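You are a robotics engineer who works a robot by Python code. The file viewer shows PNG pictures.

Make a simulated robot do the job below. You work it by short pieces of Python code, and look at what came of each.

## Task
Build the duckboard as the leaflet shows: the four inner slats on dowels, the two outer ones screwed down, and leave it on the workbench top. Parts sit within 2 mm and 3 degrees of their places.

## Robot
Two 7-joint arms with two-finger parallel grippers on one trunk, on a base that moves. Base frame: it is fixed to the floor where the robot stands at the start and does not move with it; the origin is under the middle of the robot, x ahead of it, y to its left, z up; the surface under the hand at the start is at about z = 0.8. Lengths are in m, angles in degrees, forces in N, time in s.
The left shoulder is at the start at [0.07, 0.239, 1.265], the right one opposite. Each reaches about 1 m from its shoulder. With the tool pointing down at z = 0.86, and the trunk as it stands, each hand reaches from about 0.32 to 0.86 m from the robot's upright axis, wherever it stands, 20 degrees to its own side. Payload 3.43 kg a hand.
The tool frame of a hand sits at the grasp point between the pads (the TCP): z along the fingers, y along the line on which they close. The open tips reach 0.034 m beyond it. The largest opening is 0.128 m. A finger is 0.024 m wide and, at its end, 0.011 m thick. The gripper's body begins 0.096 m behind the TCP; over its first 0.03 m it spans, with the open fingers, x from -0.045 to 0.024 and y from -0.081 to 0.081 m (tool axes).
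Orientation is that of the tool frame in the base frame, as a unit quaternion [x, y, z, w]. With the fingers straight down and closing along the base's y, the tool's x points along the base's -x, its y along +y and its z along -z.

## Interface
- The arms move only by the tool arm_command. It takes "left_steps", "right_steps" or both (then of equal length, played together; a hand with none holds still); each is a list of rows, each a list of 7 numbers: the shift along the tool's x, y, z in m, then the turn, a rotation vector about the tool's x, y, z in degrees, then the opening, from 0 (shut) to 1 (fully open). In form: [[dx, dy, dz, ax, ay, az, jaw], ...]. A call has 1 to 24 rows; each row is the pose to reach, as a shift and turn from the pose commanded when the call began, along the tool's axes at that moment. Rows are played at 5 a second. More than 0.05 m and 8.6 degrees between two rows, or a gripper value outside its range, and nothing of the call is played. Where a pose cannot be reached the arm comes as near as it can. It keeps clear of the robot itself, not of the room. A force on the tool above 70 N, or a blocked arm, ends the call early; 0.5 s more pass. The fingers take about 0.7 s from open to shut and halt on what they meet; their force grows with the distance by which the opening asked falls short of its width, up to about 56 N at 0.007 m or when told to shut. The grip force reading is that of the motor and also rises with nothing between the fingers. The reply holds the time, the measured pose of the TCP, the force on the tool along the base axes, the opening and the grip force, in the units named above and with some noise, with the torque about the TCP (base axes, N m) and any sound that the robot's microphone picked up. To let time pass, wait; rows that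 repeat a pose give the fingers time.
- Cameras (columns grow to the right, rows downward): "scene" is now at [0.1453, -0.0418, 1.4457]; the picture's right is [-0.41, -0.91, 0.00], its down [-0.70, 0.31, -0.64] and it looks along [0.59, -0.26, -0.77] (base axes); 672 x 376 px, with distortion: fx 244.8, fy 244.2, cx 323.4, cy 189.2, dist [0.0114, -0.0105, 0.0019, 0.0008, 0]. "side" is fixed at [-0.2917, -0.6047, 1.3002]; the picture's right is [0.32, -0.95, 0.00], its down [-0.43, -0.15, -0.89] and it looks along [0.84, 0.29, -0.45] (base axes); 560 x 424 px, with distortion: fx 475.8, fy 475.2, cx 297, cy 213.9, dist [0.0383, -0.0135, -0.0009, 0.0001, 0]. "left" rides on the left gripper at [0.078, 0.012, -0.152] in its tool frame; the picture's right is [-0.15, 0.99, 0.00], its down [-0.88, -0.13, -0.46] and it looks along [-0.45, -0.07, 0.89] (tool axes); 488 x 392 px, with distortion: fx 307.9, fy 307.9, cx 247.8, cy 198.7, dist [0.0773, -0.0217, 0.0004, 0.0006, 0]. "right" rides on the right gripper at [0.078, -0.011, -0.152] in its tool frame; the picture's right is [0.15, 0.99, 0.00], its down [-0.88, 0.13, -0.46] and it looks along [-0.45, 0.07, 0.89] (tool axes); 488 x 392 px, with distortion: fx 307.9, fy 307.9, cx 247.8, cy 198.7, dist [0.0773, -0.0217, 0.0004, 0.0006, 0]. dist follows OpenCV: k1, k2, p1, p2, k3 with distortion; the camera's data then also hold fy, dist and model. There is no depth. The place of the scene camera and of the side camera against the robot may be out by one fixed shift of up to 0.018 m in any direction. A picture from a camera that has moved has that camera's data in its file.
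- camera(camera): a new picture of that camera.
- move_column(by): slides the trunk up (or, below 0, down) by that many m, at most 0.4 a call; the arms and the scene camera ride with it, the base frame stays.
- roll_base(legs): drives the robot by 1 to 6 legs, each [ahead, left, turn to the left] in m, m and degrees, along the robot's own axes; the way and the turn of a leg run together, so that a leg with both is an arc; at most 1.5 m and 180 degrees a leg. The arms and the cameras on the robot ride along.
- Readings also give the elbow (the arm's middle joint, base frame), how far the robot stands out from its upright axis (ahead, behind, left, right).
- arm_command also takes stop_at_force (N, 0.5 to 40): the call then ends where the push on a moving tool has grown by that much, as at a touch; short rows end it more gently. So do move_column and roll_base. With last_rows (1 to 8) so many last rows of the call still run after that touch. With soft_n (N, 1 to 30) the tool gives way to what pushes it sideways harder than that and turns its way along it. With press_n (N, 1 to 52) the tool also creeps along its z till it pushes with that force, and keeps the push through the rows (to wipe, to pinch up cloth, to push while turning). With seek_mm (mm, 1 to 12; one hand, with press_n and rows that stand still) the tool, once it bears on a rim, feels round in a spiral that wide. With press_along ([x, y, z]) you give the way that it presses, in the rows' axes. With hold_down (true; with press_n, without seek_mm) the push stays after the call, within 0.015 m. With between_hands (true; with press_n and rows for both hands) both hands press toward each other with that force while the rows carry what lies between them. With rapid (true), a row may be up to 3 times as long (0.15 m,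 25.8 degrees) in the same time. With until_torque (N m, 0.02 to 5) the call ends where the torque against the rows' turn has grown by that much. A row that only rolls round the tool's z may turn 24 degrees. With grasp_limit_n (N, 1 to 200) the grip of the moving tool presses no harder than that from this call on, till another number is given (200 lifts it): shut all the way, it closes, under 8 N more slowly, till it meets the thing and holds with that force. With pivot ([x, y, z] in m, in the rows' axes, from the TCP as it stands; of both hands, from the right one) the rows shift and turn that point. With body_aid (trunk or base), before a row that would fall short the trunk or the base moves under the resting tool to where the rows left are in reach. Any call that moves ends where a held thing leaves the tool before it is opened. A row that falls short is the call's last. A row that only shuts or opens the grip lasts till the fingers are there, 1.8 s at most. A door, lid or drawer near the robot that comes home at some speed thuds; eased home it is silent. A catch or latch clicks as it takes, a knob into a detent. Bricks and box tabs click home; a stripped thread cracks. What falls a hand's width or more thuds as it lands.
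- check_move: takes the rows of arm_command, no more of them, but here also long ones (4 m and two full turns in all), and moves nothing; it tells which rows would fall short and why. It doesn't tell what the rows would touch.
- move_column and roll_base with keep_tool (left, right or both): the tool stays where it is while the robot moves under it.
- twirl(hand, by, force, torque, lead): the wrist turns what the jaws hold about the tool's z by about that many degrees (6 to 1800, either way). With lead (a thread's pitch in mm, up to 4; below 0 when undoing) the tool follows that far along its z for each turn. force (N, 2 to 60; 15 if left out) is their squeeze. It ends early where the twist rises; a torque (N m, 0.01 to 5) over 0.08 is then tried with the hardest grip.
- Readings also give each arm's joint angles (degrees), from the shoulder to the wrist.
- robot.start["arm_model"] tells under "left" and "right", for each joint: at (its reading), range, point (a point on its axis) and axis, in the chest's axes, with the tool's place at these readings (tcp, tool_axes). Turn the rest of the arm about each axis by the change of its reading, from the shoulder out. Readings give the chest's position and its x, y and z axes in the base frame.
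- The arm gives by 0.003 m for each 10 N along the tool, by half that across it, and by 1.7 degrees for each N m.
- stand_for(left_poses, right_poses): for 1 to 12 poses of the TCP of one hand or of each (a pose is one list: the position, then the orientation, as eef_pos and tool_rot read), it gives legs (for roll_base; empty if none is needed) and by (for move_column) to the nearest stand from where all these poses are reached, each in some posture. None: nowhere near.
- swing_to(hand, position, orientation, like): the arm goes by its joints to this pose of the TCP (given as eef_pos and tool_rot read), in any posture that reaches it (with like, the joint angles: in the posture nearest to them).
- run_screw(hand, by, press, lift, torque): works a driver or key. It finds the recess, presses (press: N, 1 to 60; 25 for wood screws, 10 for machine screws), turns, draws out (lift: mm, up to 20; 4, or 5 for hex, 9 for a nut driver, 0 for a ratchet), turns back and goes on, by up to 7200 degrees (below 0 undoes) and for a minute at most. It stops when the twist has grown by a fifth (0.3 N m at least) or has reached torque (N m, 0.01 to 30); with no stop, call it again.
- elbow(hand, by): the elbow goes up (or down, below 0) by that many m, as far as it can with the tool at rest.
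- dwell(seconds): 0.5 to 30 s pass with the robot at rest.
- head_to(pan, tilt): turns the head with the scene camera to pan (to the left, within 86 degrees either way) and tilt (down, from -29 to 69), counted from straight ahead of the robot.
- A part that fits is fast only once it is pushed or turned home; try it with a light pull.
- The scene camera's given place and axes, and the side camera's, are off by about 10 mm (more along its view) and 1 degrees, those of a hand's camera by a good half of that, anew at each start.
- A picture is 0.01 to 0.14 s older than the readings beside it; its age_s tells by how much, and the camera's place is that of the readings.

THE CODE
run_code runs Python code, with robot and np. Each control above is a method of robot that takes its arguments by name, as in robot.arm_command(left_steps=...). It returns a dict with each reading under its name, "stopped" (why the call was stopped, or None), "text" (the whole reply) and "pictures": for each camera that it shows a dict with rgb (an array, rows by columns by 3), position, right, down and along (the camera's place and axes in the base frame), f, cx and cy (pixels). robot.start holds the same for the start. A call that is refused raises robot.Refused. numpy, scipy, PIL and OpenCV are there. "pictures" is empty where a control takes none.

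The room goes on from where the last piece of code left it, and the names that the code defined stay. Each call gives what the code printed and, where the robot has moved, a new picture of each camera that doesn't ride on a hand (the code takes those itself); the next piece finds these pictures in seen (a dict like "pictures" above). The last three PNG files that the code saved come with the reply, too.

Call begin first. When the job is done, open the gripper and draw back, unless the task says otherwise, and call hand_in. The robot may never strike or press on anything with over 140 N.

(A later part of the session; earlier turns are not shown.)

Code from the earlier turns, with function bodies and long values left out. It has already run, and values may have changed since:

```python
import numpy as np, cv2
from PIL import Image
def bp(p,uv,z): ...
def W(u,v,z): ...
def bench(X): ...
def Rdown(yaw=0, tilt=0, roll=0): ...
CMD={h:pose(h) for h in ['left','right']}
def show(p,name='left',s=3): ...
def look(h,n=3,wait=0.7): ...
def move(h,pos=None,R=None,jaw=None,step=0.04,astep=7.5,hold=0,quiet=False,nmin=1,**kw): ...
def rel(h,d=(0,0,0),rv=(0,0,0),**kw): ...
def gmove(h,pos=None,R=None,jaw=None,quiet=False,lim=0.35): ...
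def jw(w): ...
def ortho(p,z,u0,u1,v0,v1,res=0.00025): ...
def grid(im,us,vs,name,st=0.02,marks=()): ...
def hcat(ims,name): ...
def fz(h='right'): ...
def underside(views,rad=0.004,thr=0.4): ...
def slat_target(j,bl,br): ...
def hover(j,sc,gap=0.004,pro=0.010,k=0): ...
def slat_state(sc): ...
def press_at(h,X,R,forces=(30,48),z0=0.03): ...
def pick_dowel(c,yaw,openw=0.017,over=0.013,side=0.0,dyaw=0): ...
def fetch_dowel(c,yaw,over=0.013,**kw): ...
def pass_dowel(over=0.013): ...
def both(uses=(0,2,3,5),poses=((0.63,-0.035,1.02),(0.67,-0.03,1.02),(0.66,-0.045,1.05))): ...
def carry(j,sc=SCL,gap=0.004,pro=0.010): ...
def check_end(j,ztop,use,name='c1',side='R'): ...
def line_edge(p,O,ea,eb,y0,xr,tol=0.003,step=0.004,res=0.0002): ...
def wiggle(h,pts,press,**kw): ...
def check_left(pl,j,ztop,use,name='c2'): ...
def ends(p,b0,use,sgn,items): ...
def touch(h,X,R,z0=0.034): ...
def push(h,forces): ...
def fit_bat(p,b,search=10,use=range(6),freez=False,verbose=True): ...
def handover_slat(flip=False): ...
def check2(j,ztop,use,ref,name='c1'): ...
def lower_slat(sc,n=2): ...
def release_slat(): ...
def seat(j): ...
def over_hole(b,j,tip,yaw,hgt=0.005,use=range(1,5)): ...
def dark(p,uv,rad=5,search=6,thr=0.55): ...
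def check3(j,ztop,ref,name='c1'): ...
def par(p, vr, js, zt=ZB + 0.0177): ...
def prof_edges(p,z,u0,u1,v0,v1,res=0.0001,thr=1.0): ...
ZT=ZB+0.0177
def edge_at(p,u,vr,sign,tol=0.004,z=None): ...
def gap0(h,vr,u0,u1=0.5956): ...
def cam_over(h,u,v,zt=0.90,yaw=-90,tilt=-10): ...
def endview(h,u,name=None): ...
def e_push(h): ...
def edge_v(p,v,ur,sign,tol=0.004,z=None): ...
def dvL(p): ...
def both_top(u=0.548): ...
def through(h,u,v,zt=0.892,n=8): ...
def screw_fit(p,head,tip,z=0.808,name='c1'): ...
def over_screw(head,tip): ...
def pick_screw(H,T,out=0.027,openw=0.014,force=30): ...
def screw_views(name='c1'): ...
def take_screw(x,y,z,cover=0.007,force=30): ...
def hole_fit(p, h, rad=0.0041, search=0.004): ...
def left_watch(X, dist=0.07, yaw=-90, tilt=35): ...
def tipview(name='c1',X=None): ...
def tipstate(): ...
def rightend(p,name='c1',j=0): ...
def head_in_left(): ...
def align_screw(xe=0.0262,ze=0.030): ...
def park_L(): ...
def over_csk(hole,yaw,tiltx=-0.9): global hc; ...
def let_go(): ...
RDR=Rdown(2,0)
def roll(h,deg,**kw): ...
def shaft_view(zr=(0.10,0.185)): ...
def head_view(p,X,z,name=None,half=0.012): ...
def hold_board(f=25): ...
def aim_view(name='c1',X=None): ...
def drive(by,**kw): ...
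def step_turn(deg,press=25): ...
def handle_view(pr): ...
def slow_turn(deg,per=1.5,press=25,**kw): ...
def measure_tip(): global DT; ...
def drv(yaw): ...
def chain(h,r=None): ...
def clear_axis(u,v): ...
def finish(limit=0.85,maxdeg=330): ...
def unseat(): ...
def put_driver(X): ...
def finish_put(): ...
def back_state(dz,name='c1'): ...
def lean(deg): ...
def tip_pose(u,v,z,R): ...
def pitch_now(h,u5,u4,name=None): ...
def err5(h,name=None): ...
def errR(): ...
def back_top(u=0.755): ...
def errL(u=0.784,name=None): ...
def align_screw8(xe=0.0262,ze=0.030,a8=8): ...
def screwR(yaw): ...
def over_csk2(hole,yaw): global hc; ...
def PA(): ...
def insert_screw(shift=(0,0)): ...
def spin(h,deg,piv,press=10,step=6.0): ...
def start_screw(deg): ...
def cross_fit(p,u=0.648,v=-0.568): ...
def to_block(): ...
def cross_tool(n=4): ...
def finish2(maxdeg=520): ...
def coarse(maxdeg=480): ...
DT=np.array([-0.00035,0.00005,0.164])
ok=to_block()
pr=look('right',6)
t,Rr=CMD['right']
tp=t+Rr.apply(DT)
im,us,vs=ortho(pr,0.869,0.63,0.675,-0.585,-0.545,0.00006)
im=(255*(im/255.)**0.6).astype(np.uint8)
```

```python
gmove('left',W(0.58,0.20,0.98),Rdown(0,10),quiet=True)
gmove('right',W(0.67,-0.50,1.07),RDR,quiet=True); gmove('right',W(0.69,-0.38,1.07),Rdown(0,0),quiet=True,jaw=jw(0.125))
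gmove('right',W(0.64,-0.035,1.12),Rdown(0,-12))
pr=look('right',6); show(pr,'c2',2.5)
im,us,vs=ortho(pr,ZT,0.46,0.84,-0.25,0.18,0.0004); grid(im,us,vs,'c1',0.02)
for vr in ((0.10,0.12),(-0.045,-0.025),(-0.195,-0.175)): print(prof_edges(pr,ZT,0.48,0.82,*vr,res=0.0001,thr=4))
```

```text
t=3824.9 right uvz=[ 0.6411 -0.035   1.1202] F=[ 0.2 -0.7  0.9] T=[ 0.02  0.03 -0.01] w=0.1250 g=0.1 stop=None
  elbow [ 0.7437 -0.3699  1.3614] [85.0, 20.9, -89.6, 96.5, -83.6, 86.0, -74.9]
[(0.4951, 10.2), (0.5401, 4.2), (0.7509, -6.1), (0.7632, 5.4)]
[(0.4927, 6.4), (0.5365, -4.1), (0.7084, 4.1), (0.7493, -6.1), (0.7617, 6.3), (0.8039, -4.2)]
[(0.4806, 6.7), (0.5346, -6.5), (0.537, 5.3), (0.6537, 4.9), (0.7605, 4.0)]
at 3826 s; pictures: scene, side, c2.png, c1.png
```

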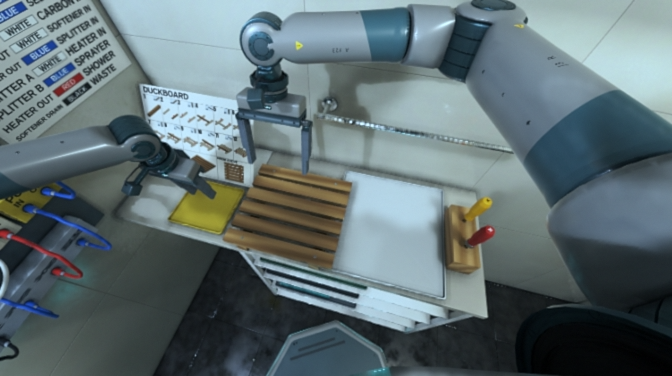

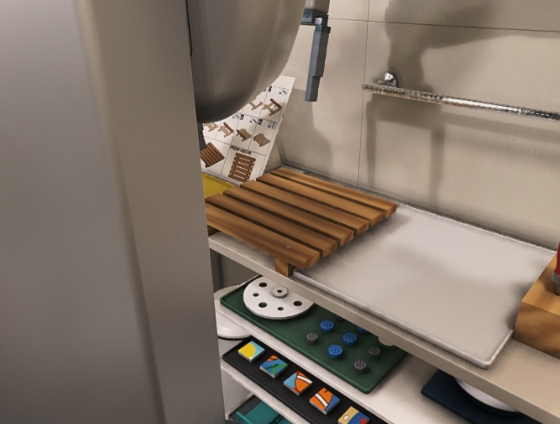

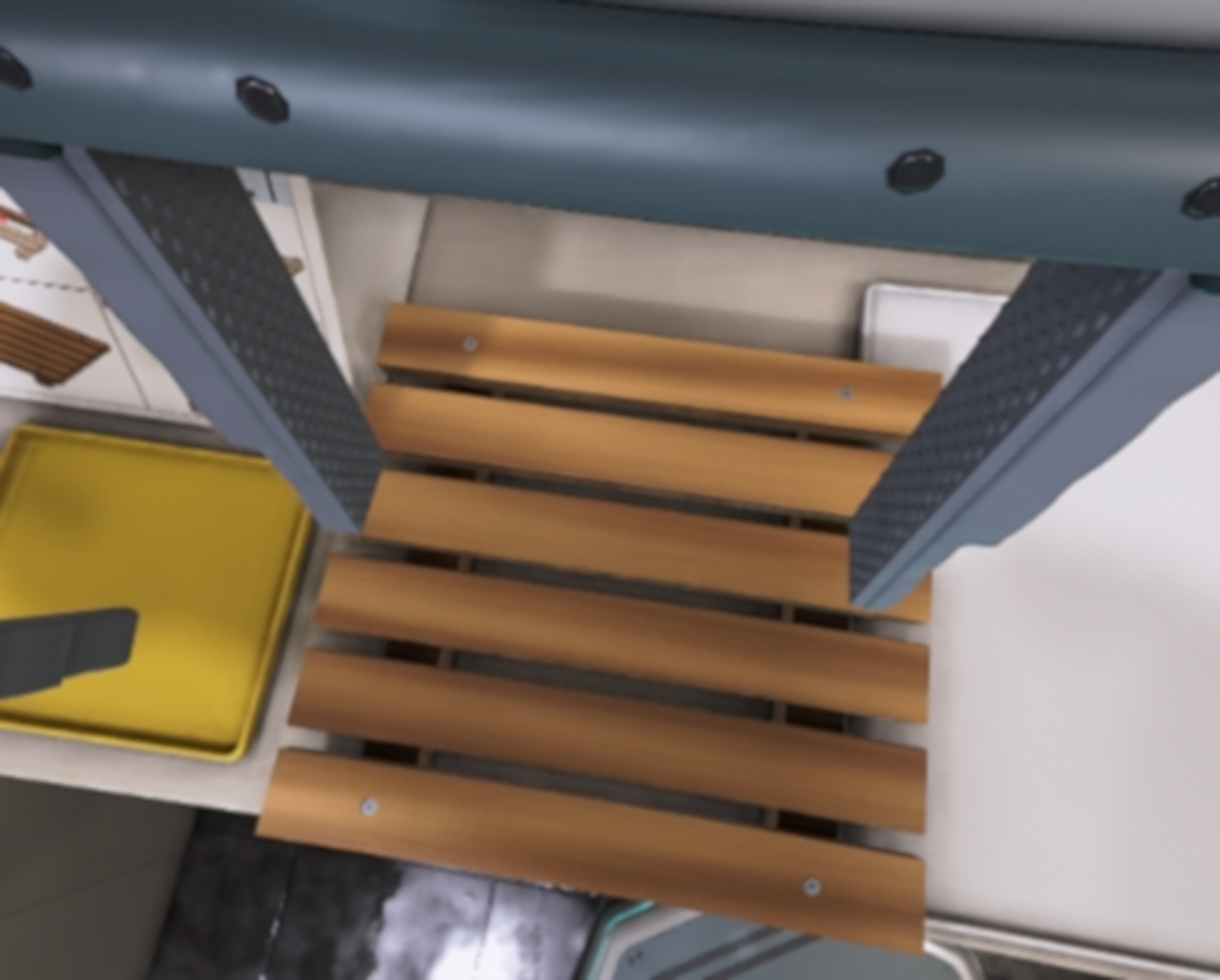

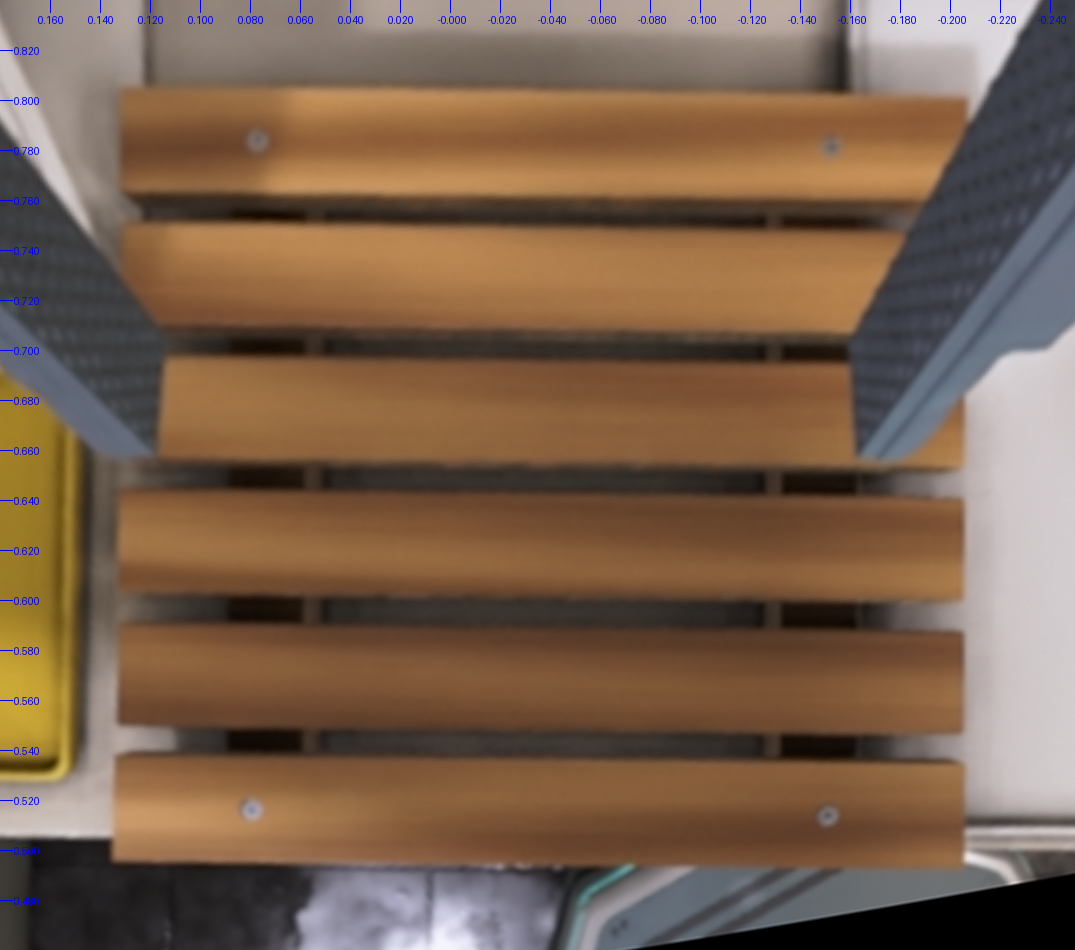

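```python
s0=robot.start['pictures']['side']; s1=robot.camera(camera='side')['pictures']['side']
def big(p,box,s=5):
    x0,y0,x1,y1=box; return Image.fromarray(p['rgb'][y0:y1,x0:x1]).resize(((x1-x0)*s,(y1-y0)*s),Image.BICUBIC)
box=(400,250,560,390); hcat([big(s0,box),big(s1,box)],'c1')
hcat([Image.fromarray(s0['rgb']),Image.fromarray(s1['rgb'])],'c2')
```

```text
at 3826 s; pictures: c1.png, c2.png
```

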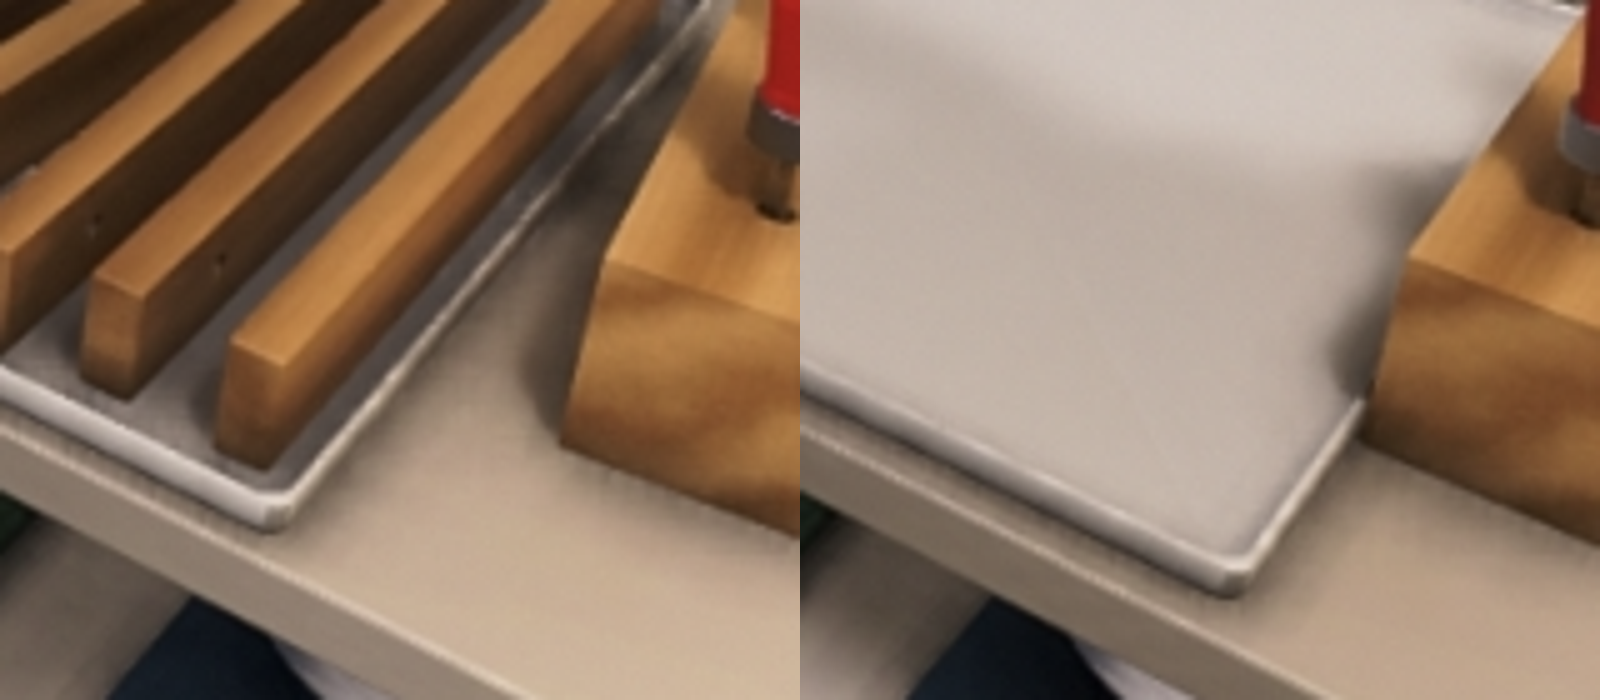

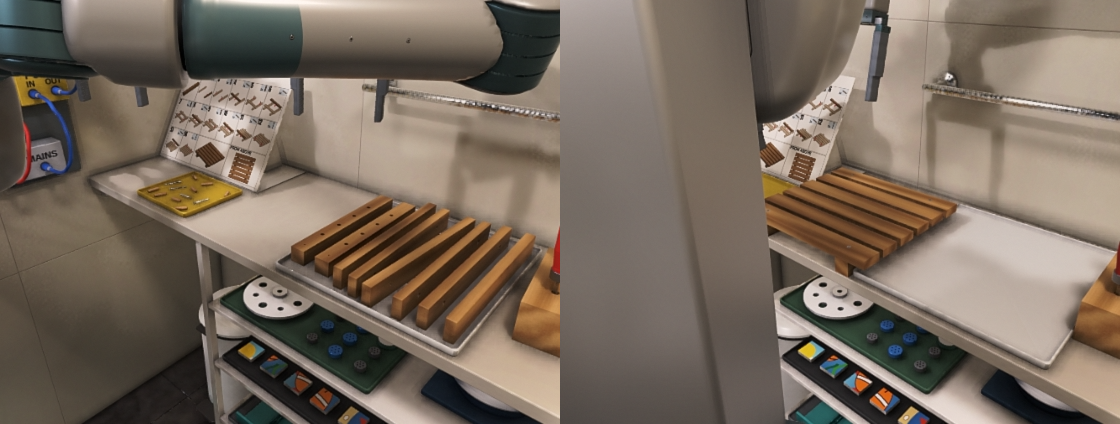

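```python
def sp(p,X,Y,z): return bench(bp(p,np.array([400+(X+0.5)/5-0.5,250+(Y+0.5)/5-0.5]),z))
a=sp(s0,277,508,0.81); b_=sp(s1,438,575,0.81); print('tray',(b_-a).round(4),a.round(3),b_.round(3))
a=sp(s0,605,260,0.869); b_=sp(s1,611,256,0.869); print('block',(b_-a).round(4))
gmove('right',W(0.56,-0.10,0.96),Rdown(0,0),quiet=True,jaw=0)
gmove('right',W(0.53,-0.10,0.91),Rdown(0,0))
pr=look('right',4); im,us,vs=ortho(pr,0.80,0.44,0.58,-0.25,0.12,0.0003); im=(255*(im/255.)**0.7).astype(np.uint8); grid(im,us,vs,'c1',0.01)
```

```text
tray [ 0.0048 -0.0449  0.    ] [ 0.51  -0.492  0.81 ] [ 0.515 -0.537  0.81 ]
block [ 0.0031 -0.0006  0.    ]
t=3828.0 right uvz=[ 0.5305 -0.0986  0.9099] F=[ 0.2 -0.6  0.8] T=[ 0.   -0.03 -0.01] w=0.0000 g=43.5 stop=None
  elbow [ 0.7111 -0.3704  1.2366] [68.8, 18.5, -106.6, 112.3, -118.3, 77.5, -49.9]
at 3829 s; pictures: scene, side, c1.png
```

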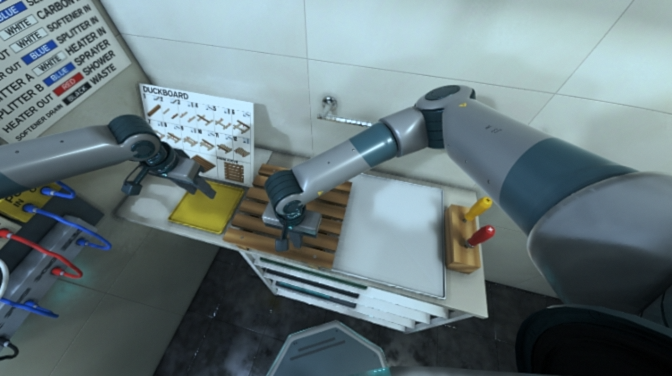

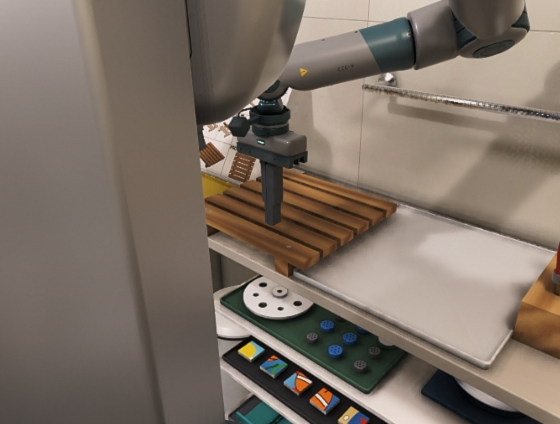

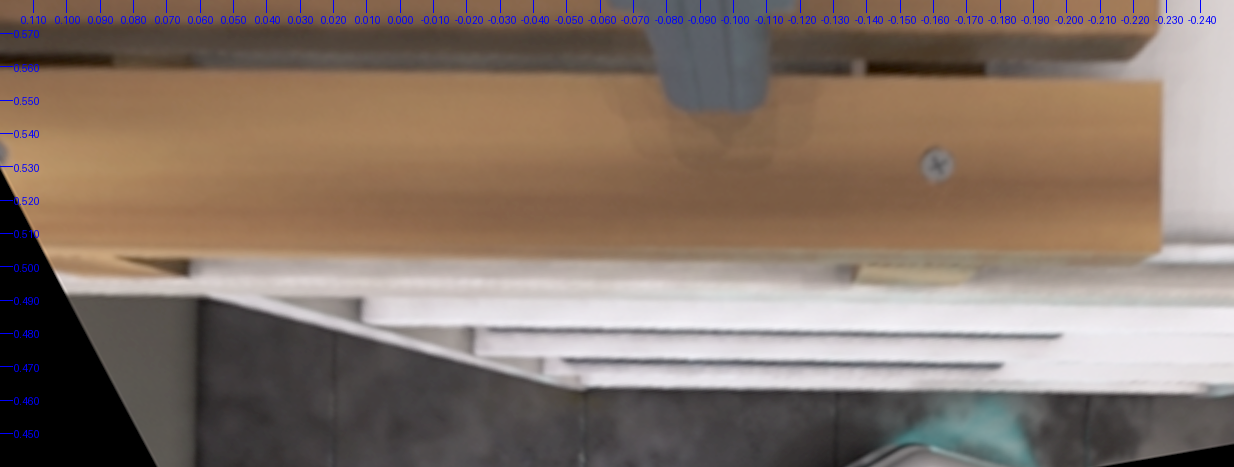

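```python
def side_ortho(p):
    im,us,vs=ortho(p,0.811,0.47,0.93,-0.60,-0.08,0.0007); return grid(im,us,vs,None,0.04)
try:
    hcat([side_ortho(s0),side_ortho(s1)],'c1')
except Exception as ex: print('ERR',ex)
```

```text
at 3829 s; pictures: c1.png
```

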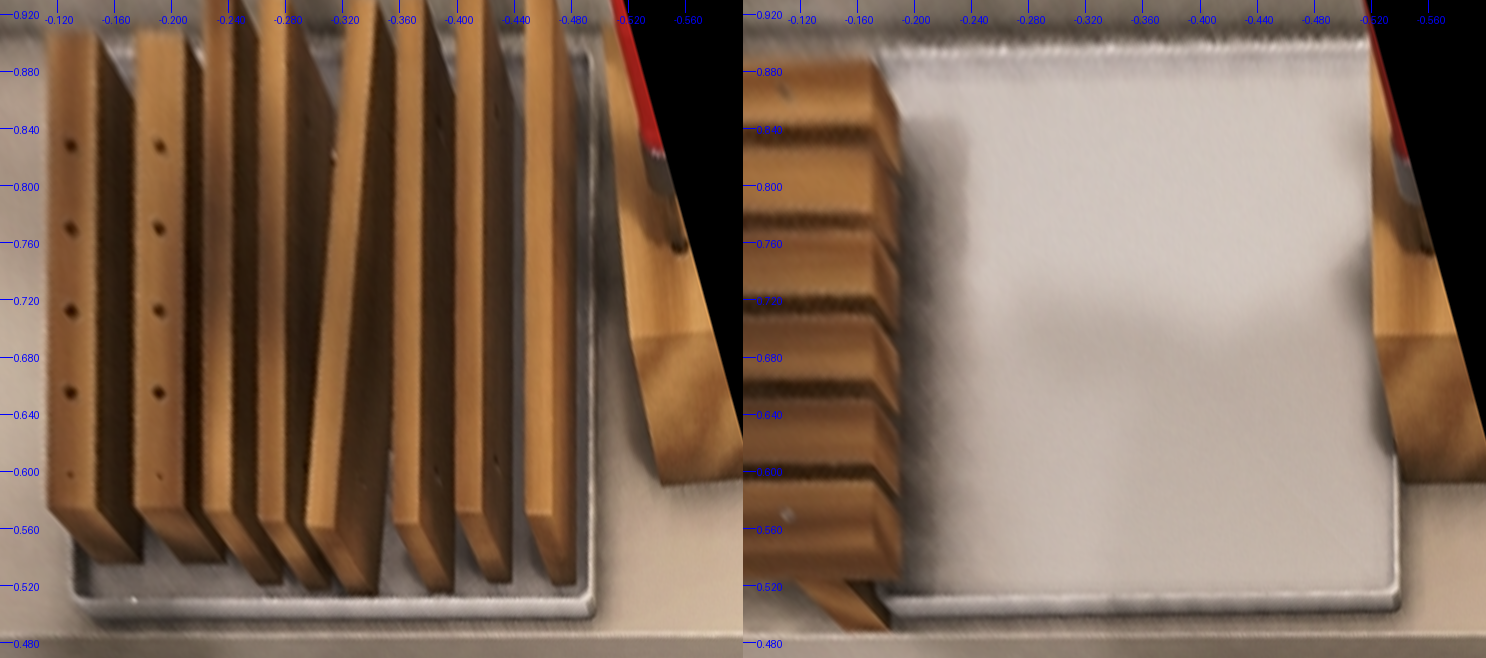

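```python
import inspect
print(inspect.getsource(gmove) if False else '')
r=gmove('right',W(0.55,-0.13,1.03),Rdown(0,0),jaw=0)
print(r['text'][:600] if isinstance(r,dict) else r)
```

```text
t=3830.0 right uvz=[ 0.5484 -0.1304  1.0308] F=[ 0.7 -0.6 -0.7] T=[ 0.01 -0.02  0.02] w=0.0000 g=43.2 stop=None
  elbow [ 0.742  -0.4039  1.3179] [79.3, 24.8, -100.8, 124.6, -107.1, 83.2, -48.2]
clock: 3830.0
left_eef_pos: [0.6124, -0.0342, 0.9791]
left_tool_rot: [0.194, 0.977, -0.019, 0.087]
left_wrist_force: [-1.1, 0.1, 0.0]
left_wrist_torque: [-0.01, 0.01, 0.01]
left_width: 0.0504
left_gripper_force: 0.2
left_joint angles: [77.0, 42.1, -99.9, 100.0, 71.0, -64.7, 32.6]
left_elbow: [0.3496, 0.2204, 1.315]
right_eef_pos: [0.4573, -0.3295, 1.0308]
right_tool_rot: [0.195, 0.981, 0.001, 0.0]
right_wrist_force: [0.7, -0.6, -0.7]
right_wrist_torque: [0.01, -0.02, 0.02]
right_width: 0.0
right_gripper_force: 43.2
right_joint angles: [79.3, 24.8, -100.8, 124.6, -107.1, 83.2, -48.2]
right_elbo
at 3830 s; pictures: scene, side
```

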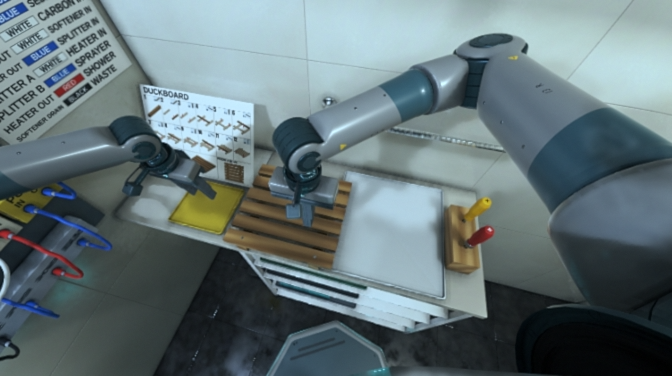

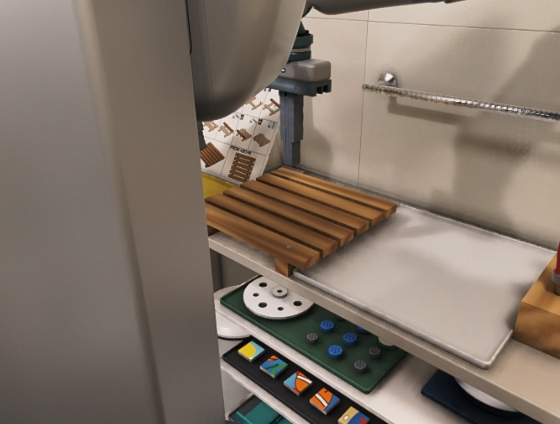

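```python
r=gmove('right',W(0.55,-0.27,1.06),Rdown(0,0),jaw=1)
r=gmove('left',W(0.55,0.20,1.05),Rdown(0,0),jaw=1)
r=robot.dwell(seconds=2)
print({k:r[k] for k in ('left_width','right_width','left_eef_pos','right_eef_pos','left_wrist_force','right_wrist_force','stopped')})
from PIL import Image
for c in ('left','right'):
    p=robot.camera(camera=c)['pictures'][c]
    Image.fromarray(p['rgb']).resize((976,784),Image.LANCZOS).save(f'final_{c}.png')
```

```text
t=3831.4 right uvz=[ 0.5506 -0.2725  1.0596] F=[-0.9  0.2 -0.3] T=[ 0.   -0.04  0.03] w=0.1280 g=0.1 stop=None
  elbow [ 0.7448 -0.5455  1.3423] [80.8, 43.6, -102.7, 143.8, -109.7, 84.5, -48.1]
t=3833.7 left uvz=[0.5505 0.2007 1.0487] F=[-0.1  0.   0.4] T=[ 0.05 -0.01  0.01] w=0.1279 g=0.0 stop=None
  elbow [0.2457 0.3414 1.3627] [84.2, 42.2, -99.4, 102.1, 82.8, -77.6, 30.9]
{'left_width': 0.1279, 'right_width': 0.128, 'left_eef_pos': [0.586, -0.0241, 1.0486], 'right_eef_pos': [0.4052, -0.4617, 1.0595], 'left_wrist_force': [-0.4, 1.3, -0.7], 'right_wrist_force': [0.4, 0.1, 0.0], 'stopped': None}
at 3836 s; pictures: scene, side, final_left.png, final_right.png
```

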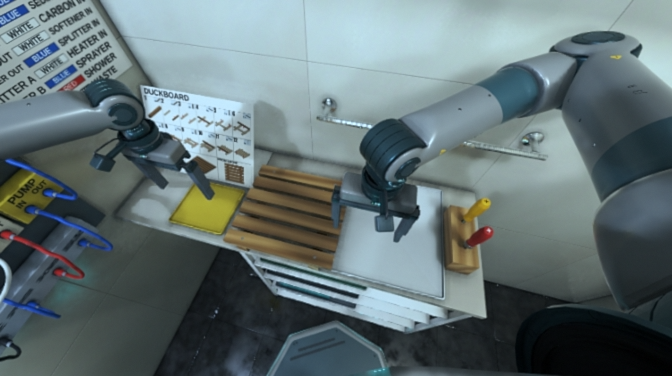

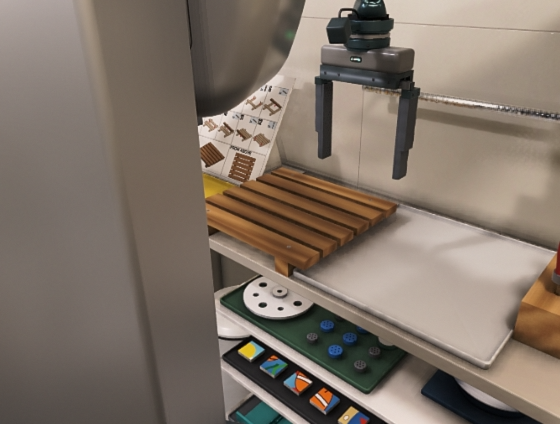

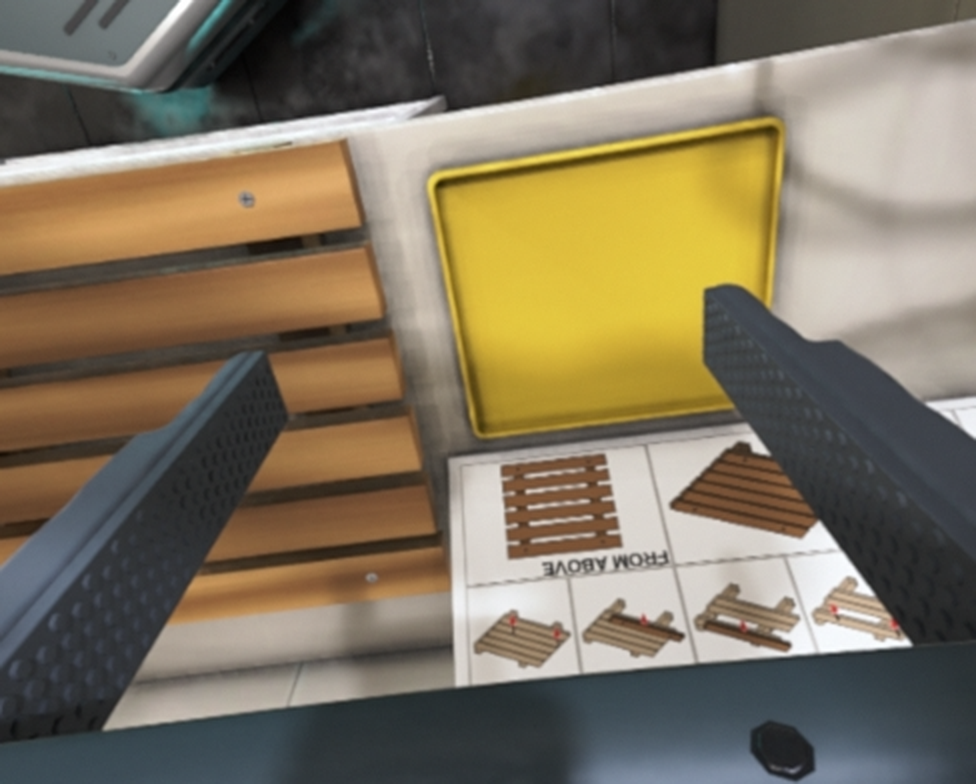

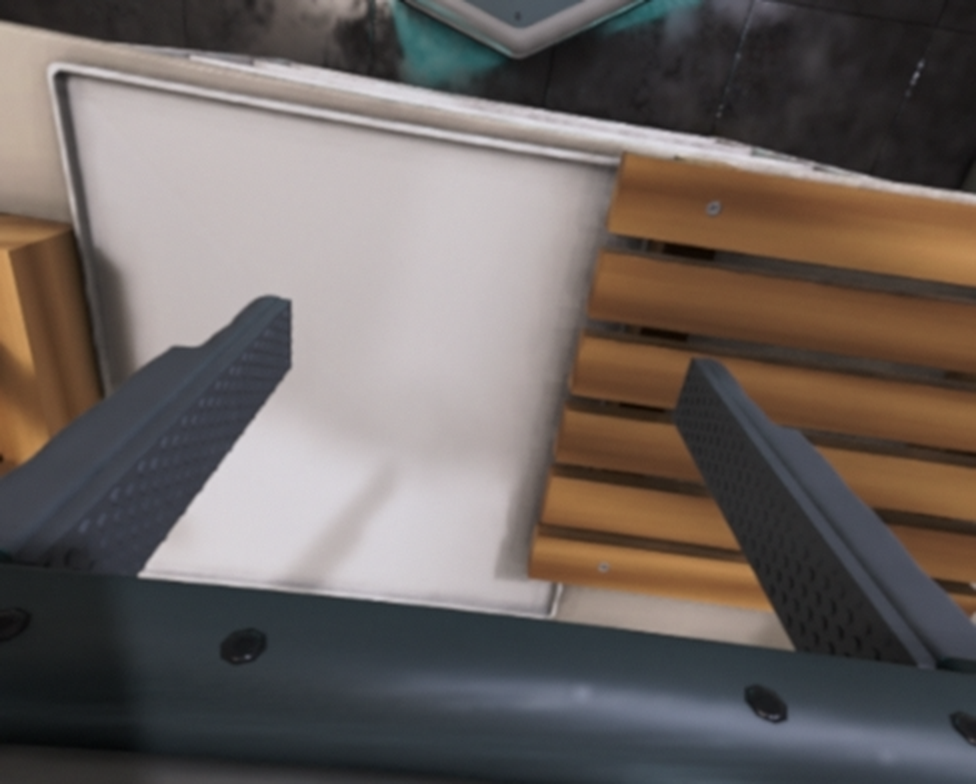

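Request:
hand_in()

```text
Handed in.
```

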